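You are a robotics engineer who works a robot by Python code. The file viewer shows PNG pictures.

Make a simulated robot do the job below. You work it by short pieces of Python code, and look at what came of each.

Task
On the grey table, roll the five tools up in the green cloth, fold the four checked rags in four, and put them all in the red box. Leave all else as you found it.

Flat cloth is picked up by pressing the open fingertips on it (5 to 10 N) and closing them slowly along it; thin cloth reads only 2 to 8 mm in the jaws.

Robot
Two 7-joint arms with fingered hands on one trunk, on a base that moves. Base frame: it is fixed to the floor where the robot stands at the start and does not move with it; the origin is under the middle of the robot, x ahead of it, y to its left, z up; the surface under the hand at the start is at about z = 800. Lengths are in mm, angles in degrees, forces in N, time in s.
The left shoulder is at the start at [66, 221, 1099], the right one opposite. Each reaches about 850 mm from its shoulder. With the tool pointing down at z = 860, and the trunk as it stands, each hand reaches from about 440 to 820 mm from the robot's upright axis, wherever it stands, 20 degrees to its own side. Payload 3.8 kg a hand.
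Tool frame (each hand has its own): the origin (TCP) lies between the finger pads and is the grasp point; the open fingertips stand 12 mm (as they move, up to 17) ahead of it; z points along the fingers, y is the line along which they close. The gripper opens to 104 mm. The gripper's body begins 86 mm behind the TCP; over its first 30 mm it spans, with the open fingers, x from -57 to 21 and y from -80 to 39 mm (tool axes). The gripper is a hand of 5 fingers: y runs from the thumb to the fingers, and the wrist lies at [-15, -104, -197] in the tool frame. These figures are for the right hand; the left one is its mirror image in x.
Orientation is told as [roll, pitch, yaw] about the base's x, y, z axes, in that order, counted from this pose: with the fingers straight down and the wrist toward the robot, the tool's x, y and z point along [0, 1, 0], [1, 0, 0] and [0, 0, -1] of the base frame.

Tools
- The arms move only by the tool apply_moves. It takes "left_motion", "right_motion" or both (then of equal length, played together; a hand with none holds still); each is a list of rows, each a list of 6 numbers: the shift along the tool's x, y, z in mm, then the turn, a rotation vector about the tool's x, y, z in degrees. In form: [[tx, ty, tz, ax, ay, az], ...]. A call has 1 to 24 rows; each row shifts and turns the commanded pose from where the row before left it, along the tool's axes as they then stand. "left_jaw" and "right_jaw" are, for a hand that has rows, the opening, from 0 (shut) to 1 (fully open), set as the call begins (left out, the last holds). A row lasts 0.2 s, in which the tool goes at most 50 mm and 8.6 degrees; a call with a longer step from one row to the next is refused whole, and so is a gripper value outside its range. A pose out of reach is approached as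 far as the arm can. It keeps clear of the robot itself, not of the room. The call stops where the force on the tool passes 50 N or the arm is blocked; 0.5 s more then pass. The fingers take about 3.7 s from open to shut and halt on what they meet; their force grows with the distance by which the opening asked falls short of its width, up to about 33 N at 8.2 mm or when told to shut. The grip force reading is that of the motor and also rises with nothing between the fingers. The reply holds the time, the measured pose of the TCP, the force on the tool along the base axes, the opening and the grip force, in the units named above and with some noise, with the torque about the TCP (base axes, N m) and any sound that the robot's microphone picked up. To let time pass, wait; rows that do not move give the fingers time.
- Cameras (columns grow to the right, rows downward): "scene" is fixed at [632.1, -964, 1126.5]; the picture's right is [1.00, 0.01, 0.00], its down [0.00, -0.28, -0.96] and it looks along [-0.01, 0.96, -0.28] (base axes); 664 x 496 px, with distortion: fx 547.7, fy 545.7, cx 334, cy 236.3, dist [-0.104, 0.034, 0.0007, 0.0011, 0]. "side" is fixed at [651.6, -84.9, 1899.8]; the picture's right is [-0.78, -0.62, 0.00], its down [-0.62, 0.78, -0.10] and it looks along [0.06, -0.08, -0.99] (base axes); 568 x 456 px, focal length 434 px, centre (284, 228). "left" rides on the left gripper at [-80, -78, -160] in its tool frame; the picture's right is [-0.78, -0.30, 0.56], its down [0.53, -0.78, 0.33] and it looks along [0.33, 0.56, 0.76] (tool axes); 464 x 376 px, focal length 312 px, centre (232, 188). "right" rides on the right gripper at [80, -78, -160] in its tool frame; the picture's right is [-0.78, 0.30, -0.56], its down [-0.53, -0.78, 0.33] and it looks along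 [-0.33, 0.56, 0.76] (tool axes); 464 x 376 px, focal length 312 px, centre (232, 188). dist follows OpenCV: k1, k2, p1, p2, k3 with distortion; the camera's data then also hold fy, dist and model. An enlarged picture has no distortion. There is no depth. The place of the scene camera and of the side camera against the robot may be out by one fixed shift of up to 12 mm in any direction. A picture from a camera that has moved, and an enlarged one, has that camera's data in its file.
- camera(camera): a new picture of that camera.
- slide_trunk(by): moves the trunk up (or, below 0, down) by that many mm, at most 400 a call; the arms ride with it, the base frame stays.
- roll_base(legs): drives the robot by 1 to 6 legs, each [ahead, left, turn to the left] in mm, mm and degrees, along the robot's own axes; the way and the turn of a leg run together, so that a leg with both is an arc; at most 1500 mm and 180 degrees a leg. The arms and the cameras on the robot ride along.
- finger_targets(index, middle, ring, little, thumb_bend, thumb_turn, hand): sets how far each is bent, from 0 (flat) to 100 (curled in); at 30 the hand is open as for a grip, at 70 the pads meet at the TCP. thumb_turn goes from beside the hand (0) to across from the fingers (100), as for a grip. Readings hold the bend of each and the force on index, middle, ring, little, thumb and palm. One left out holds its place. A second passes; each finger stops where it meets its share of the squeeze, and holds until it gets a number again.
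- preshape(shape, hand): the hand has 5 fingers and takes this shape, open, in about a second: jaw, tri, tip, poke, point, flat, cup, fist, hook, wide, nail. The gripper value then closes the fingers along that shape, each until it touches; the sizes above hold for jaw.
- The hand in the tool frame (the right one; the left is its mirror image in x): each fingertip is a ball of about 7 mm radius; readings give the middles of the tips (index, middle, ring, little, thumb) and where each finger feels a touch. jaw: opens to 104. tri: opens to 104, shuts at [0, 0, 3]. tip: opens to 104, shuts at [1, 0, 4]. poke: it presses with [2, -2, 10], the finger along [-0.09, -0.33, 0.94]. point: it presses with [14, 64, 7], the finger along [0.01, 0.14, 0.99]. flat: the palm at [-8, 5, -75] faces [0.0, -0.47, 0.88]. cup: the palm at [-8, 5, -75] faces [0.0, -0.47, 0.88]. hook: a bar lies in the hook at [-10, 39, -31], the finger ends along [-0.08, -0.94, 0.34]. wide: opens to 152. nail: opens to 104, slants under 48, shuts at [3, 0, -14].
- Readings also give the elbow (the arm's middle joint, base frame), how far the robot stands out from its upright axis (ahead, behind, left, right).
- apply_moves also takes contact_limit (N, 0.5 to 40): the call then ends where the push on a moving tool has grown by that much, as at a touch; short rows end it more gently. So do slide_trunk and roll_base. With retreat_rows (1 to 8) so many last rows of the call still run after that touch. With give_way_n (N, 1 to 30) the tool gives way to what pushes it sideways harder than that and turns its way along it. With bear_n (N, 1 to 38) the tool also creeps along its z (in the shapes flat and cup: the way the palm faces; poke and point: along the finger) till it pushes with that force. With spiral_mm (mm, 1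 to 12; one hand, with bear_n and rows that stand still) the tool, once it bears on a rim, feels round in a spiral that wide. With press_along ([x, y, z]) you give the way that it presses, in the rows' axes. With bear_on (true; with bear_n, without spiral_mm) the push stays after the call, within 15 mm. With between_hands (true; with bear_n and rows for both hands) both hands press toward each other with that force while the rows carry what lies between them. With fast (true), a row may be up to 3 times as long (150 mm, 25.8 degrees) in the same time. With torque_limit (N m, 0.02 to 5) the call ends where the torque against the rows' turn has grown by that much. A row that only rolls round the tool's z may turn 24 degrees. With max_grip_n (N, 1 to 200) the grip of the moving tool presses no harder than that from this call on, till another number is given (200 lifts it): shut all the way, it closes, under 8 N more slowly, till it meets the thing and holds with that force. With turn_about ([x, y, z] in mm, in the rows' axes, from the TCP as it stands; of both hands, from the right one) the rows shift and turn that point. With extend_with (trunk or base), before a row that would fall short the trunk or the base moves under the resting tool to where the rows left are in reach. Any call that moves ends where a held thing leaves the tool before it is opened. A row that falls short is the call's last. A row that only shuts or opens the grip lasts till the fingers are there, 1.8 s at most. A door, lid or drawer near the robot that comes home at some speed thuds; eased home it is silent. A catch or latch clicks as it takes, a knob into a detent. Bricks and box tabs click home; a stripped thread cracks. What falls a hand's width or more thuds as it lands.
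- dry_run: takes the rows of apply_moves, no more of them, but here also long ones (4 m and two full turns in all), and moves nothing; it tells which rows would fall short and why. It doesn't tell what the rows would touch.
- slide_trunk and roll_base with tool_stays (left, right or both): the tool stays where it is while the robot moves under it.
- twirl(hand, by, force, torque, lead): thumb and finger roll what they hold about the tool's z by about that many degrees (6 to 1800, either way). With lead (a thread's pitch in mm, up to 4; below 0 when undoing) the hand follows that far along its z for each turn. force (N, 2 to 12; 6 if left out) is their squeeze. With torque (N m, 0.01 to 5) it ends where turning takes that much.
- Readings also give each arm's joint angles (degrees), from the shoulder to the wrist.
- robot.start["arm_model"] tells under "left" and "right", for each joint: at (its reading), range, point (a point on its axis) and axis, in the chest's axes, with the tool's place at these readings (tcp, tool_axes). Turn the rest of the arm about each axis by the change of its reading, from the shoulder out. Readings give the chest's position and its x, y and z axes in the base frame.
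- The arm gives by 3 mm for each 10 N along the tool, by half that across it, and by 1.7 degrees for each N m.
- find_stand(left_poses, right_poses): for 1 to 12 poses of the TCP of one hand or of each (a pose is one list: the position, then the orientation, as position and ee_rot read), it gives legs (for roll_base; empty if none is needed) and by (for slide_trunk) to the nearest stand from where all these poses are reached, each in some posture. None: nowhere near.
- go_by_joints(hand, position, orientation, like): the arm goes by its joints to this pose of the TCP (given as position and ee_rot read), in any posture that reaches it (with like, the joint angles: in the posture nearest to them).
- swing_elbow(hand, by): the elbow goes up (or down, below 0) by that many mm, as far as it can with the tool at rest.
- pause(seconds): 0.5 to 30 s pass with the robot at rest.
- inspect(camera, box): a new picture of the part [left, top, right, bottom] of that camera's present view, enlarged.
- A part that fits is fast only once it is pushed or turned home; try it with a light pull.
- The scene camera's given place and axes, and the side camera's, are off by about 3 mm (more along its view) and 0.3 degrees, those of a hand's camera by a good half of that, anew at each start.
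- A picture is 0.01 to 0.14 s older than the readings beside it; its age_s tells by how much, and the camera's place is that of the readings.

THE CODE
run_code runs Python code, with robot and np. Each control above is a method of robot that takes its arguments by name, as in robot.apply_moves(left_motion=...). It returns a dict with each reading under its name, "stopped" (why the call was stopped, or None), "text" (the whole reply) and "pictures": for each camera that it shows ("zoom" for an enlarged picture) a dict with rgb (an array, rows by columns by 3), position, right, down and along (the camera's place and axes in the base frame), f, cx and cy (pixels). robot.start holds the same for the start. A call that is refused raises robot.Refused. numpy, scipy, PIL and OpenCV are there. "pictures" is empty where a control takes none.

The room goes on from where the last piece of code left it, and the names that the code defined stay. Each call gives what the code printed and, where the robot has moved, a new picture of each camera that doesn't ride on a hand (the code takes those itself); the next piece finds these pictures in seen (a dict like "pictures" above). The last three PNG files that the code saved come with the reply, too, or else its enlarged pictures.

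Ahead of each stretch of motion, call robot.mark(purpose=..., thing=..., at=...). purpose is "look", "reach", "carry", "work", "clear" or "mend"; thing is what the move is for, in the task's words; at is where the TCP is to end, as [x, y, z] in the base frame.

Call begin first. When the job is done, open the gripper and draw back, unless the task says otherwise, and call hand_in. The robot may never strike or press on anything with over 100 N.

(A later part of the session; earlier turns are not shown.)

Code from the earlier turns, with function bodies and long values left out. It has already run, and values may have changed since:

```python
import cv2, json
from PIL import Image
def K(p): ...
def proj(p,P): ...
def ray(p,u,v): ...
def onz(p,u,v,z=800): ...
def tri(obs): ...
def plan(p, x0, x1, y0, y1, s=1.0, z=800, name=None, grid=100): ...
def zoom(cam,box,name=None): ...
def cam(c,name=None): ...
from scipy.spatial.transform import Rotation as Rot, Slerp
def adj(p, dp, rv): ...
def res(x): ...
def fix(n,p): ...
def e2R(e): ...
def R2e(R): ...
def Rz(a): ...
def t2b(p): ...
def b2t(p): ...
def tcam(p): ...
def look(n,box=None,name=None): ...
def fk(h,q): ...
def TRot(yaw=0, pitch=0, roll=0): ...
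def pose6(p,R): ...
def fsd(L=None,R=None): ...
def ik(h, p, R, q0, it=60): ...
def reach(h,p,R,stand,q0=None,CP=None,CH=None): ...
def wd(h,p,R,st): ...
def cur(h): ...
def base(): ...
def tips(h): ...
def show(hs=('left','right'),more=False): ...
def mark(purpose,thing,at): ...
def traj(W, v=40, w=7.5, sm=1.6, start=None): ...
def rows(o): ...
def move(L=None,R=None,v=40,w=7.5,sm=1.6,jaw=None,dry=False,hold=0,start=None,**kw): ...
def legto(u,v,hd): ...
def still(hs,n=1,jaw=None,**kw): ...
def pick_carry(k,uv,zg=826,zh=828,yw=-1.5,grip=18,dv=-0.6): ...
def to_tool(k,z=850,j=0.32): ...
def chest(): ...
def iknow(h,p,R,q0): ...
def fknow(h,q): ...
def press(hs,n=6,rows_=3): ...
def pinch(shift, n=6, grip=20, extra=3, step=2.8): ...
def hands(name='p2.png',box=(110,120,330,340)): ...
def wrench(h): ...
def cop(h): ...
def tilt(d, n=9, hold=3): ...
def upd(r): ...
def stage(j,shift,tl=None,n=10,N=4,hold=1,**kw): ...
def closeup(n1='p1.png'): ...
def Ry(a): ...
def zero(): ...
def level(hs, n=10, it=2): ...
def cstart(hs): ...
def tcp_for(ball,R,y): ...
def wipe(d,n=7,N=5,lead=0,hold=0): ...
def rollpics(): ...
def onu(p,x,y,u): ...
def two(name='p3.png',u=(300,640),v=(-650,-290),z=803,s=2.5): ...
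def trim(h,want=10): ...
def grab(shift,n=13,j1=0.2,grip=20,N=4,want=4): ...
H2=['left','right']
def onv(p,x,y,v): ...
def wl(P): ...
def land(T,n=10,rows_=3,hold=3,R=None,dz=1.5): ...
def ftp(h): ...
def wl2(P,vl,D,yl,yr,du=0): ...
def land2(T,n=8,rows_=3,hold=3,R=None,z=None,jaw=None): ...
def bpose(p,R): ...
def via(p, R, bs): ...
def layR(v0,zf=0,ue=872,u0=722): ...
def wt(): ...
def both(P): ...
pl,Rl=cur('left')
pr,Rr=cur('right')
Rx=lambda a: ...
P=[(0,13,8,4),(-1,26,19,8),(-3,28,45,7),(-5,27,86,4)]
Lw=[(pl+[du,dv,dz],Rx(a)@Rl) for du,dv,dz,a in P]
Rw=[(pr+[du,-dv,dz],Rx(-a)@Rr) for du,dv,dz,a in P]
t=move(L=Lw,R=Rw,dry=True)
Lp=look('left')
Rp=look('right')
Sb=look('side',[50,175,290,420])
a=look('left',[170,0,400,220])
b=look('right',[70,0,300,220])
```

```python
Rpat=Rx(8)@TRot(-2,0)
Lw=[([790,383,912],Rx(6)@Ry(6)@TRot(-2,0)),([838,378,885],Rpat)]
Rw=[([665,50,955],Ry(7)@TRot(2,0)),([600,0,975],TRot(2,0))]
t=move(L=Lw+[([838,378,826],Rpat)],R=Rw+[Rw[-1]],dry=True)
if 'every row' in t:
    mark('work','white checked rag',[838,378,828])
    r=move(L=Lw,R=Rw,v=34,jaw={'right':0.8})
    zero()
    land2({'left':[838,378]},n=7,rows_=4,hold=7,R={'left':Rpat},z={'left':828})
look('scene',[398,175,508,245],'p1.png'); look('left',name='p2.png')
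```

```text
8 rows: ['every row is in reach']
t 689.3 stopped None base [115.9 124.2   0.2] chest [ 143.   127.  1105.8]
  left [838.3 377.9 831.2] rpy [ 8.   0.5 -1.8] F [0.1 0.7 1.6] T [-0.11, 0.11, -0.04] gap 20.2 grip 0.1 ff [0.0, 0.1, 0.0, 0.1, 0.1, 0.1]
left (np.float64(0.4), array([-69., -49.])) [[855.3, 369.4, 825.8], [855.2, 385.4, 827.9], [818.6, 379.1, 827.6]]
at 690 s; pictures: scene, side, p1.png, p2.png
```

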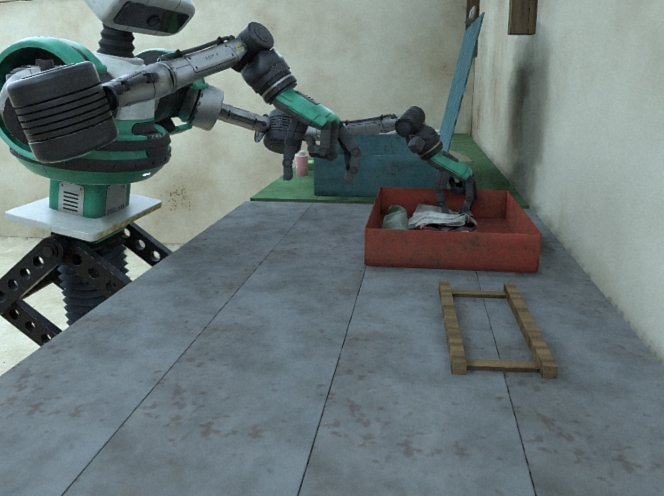

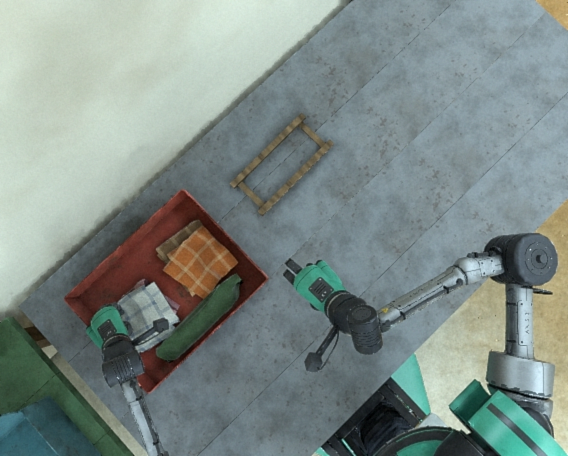

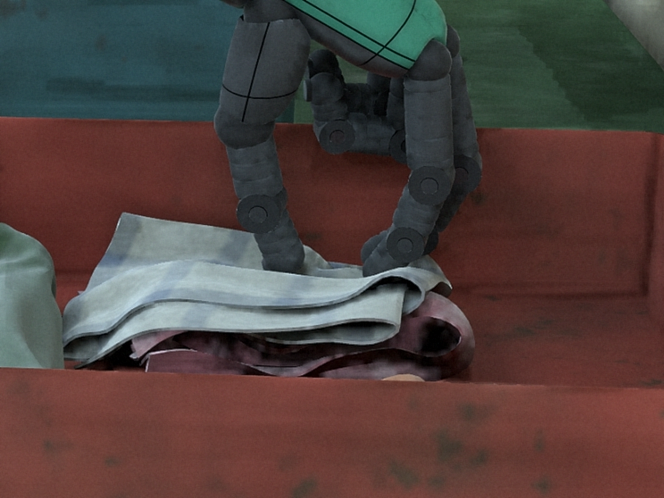

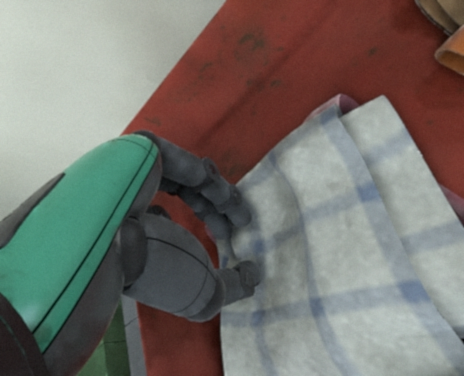

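```python
r=upd(robot.apply_moves(left_motion=[[0,0,4,0,0,0],[0,0,3,0,0,0]]+[[0]*6]*5,bear_n=6))
show(['left']); print(cop('left'))
pl,Rl=cur('left')
mark('clear','white checked rag',[600,330,975])
Lw=[(pl+[0,-1,20],None),([832,372,895],Rx(5)@TRot(-2,0))]
r=move(L=Lw,v=22,start=cstart(['left']))
show(['left'])
Sc=look('scene',[398,185,488,240],'p1.png'); look('left',name='p2.png')
```

```text
t 691.6 stopped None base [115.9 124.2   0.2] chest [ 142.7  126.6 1105.9]
  left [837.7 379.  822.7] rpy [ 8.   0.3 -1.8] F [-0.7  0.3  4.5] T [-0.07, 0.03, -0.03] gap 17.2 grip 0.0 ff [0.1, 0.1, 0.1, 0.0, 0.0, 0.1]
(np.float64(3.3), array([ 3., 15.]))
t 693.3 stopped None base [115.9 124.2   0.2] chest [ 143.2  126.8 1105.8]
  left [831.8 372.6 895.5] rpy [ 5.3  0.3 -2.2] F [-0.1  0.7  0.9] T [-0.1, 0.06, -0.04] gap 23.1 grip 0.0 ff [0.1, 0.0, 0.0, 0.1, 0.0, 0.0]
at 693 s; pictures: scene, side, p1.png, p2.png
```

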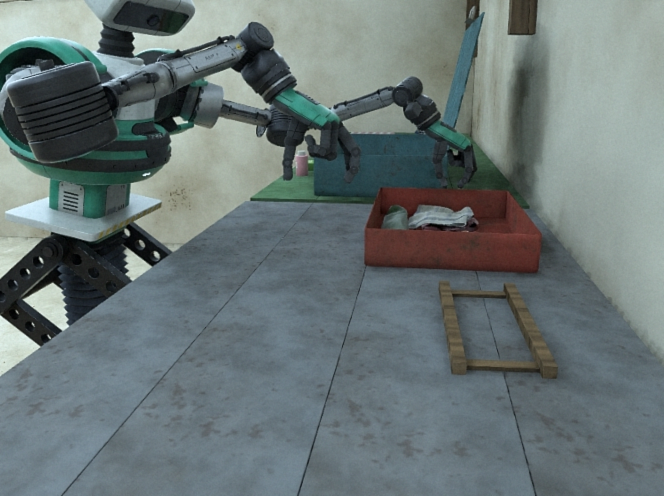

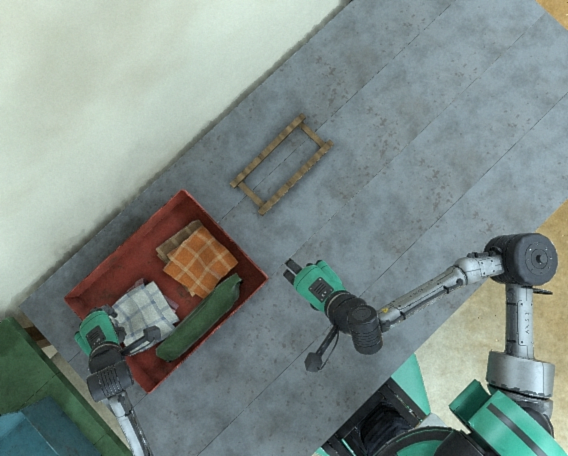

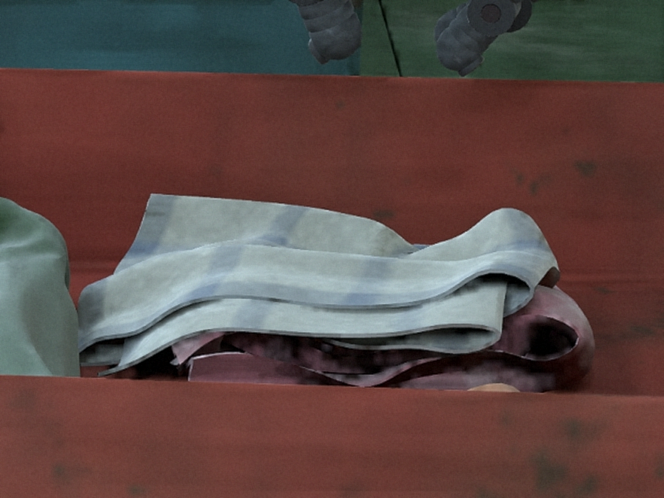

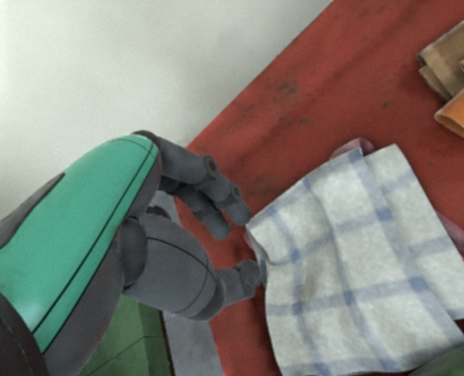

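```python
mark('clear','red box',[590,300,975])
Lw=[([770,358,955],Rx(2)@TRot(-2,0)),([590,300,975],TRot(-2,0))]
t=move(L=Lw,dry=True)
if 'every row' in t: r=move(L=Lw,v=36,jaw=0.8,hold=3)
show(H2)
Sb=look('side',[50,175,290,405]); plan(Sb,650,990,40,450,2.2,z=830,grid=0,name='p1.png')
print([onz(Sb,*p,872).round(0).tolist() for p in [(310,28),(74,246),(241,433),(480,205)]])
Lp=look('left');Rp=look('right');Image.fromarray(np.hstack([Lp['rgb'],Rp['rgb']])).save('p2.png')
s0=robot.start['pictures']['side']['rgb']; s1=cam('side')['rgb']
c0=robot.start['pictures']['scene']['rgb']; c1=cam('scene')['rgb']
top=np.hstack([s0,s1]); bot=cv2.resize(np.hstack([c0,c1]),(top.shape[1],int(c0.shape[0]*top.shape[1]/(2*c0.shape[1]))))
Image.fromarray(np.vstack([top,bot])).save('p3.png')
```

```text
9 rows: ['every row is in reach']
t 696.0 stopped None base [115.9 124.2   0.2] chest [ 143.1  126.8 1106.2]
  left [590.6 299.7 974.3] rpy [-0.3 -0.2 -1.9] F [0.  0.6 0.8] T [-0.08, 0.06, -0.03] gap 83.5 grip 0.0 ff [0.0, 0.1, 0.0, 0.1, 0.0, 0.0]
  right [600.3   0.6 974.5] rpy [0.2 0.2 2. ] F [-0.7 -0.5 -0.4] T [0.06, -0.11, 0.01] gap 83.7 grip 0.1 ff [0.1, 0.0, 0.0, 0.0, 0.1, 0.0]
[[965.0, 57.0, 872.0], [963.0, 434.0, 872.0], [668.0, 432.0, 872.0], [669.0, 53.0, 872.0]]
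at 696 s; pictures: scene, side, p1.png, p2.png, p3.png
```

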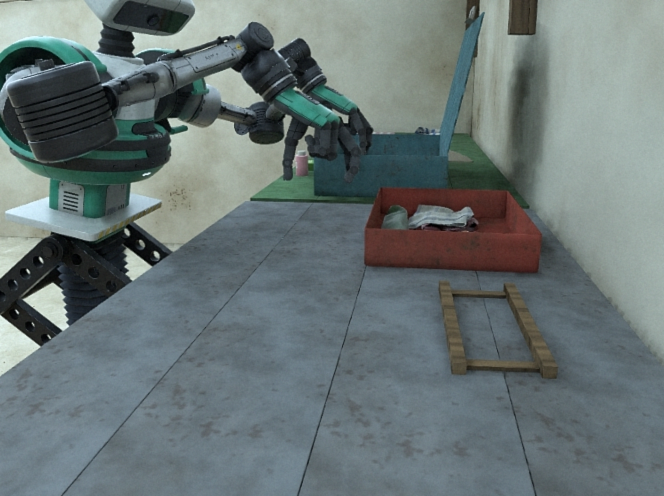

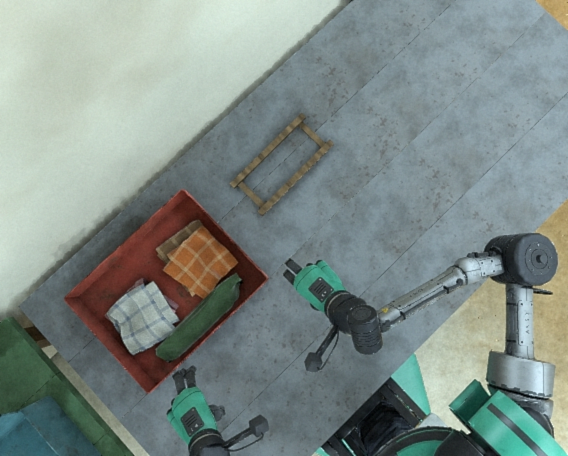

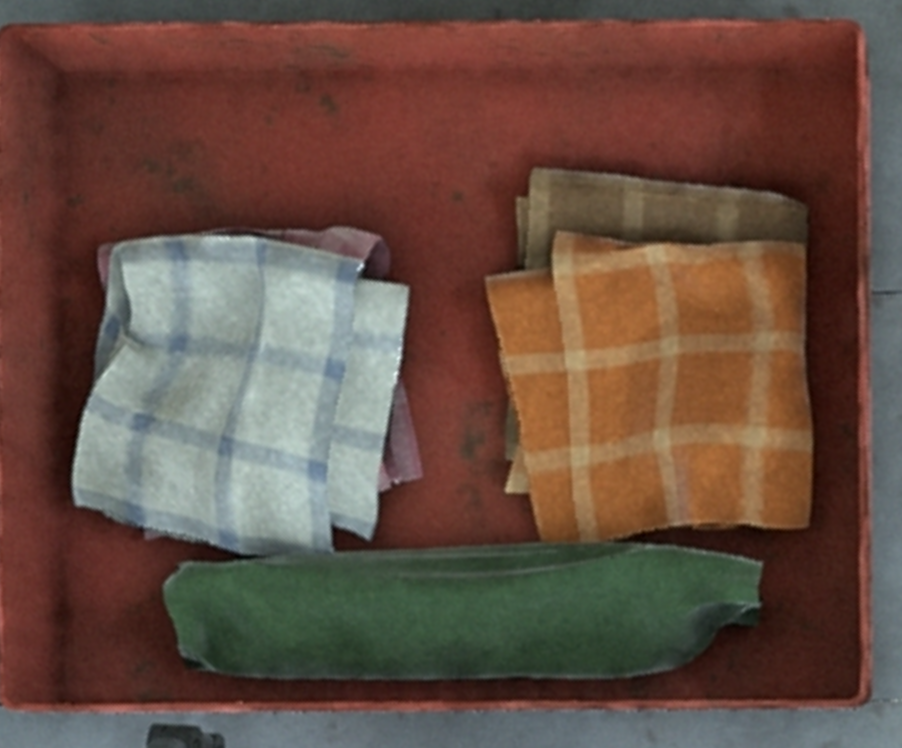

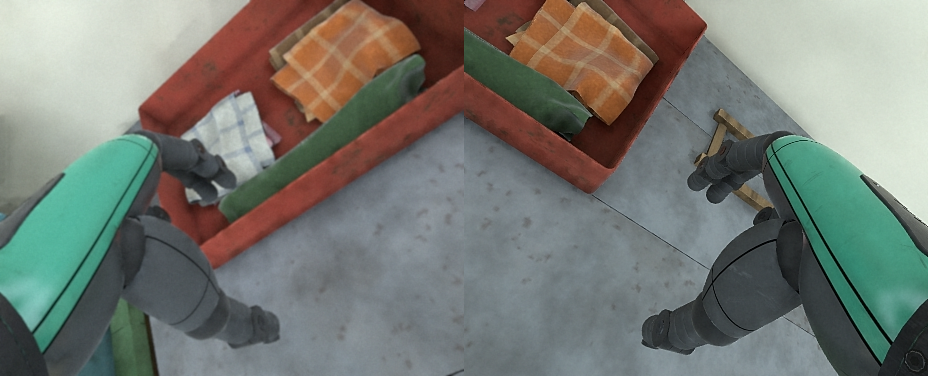

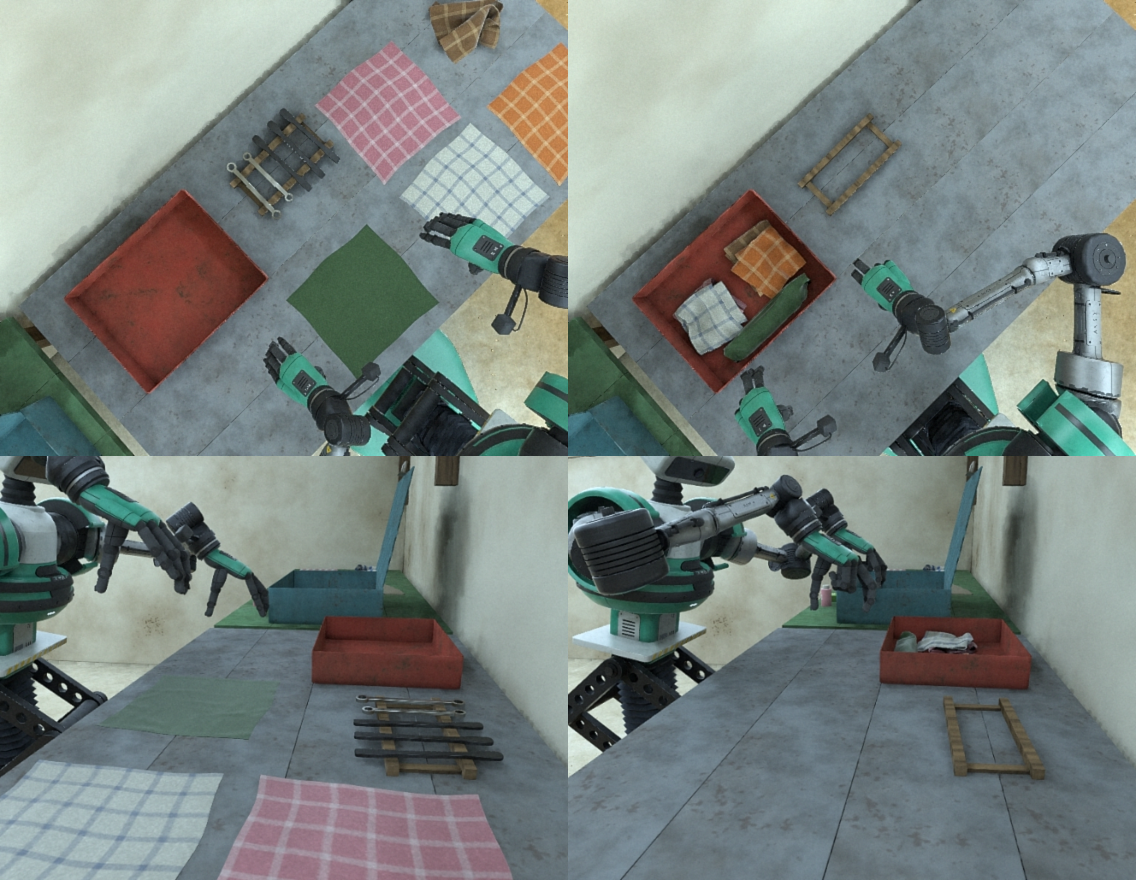

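```python
a=look('right',[50,70,150,160]); b=look('left',[200,150,300,240])
Image.fromarray(np.hstack([b['rgb'],a['rgb']])).save('p1.png')
look('side',[140,255,260,375],'p2.png')
```

```text
at 696 s; pictures: p1.png, p2.png
```

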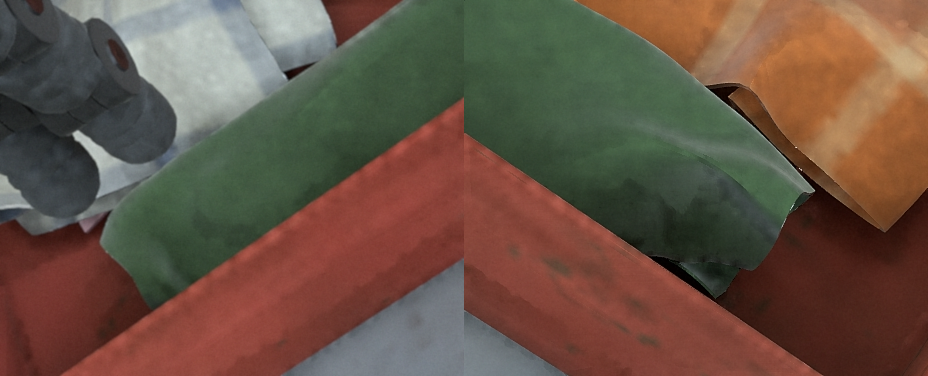

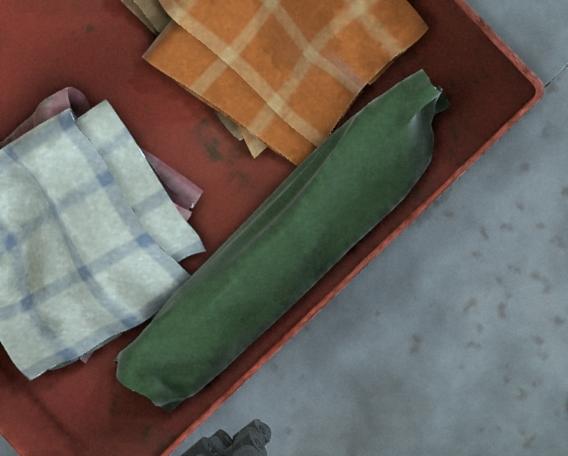

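Request:
hand_in()

```text
Handed in.
```

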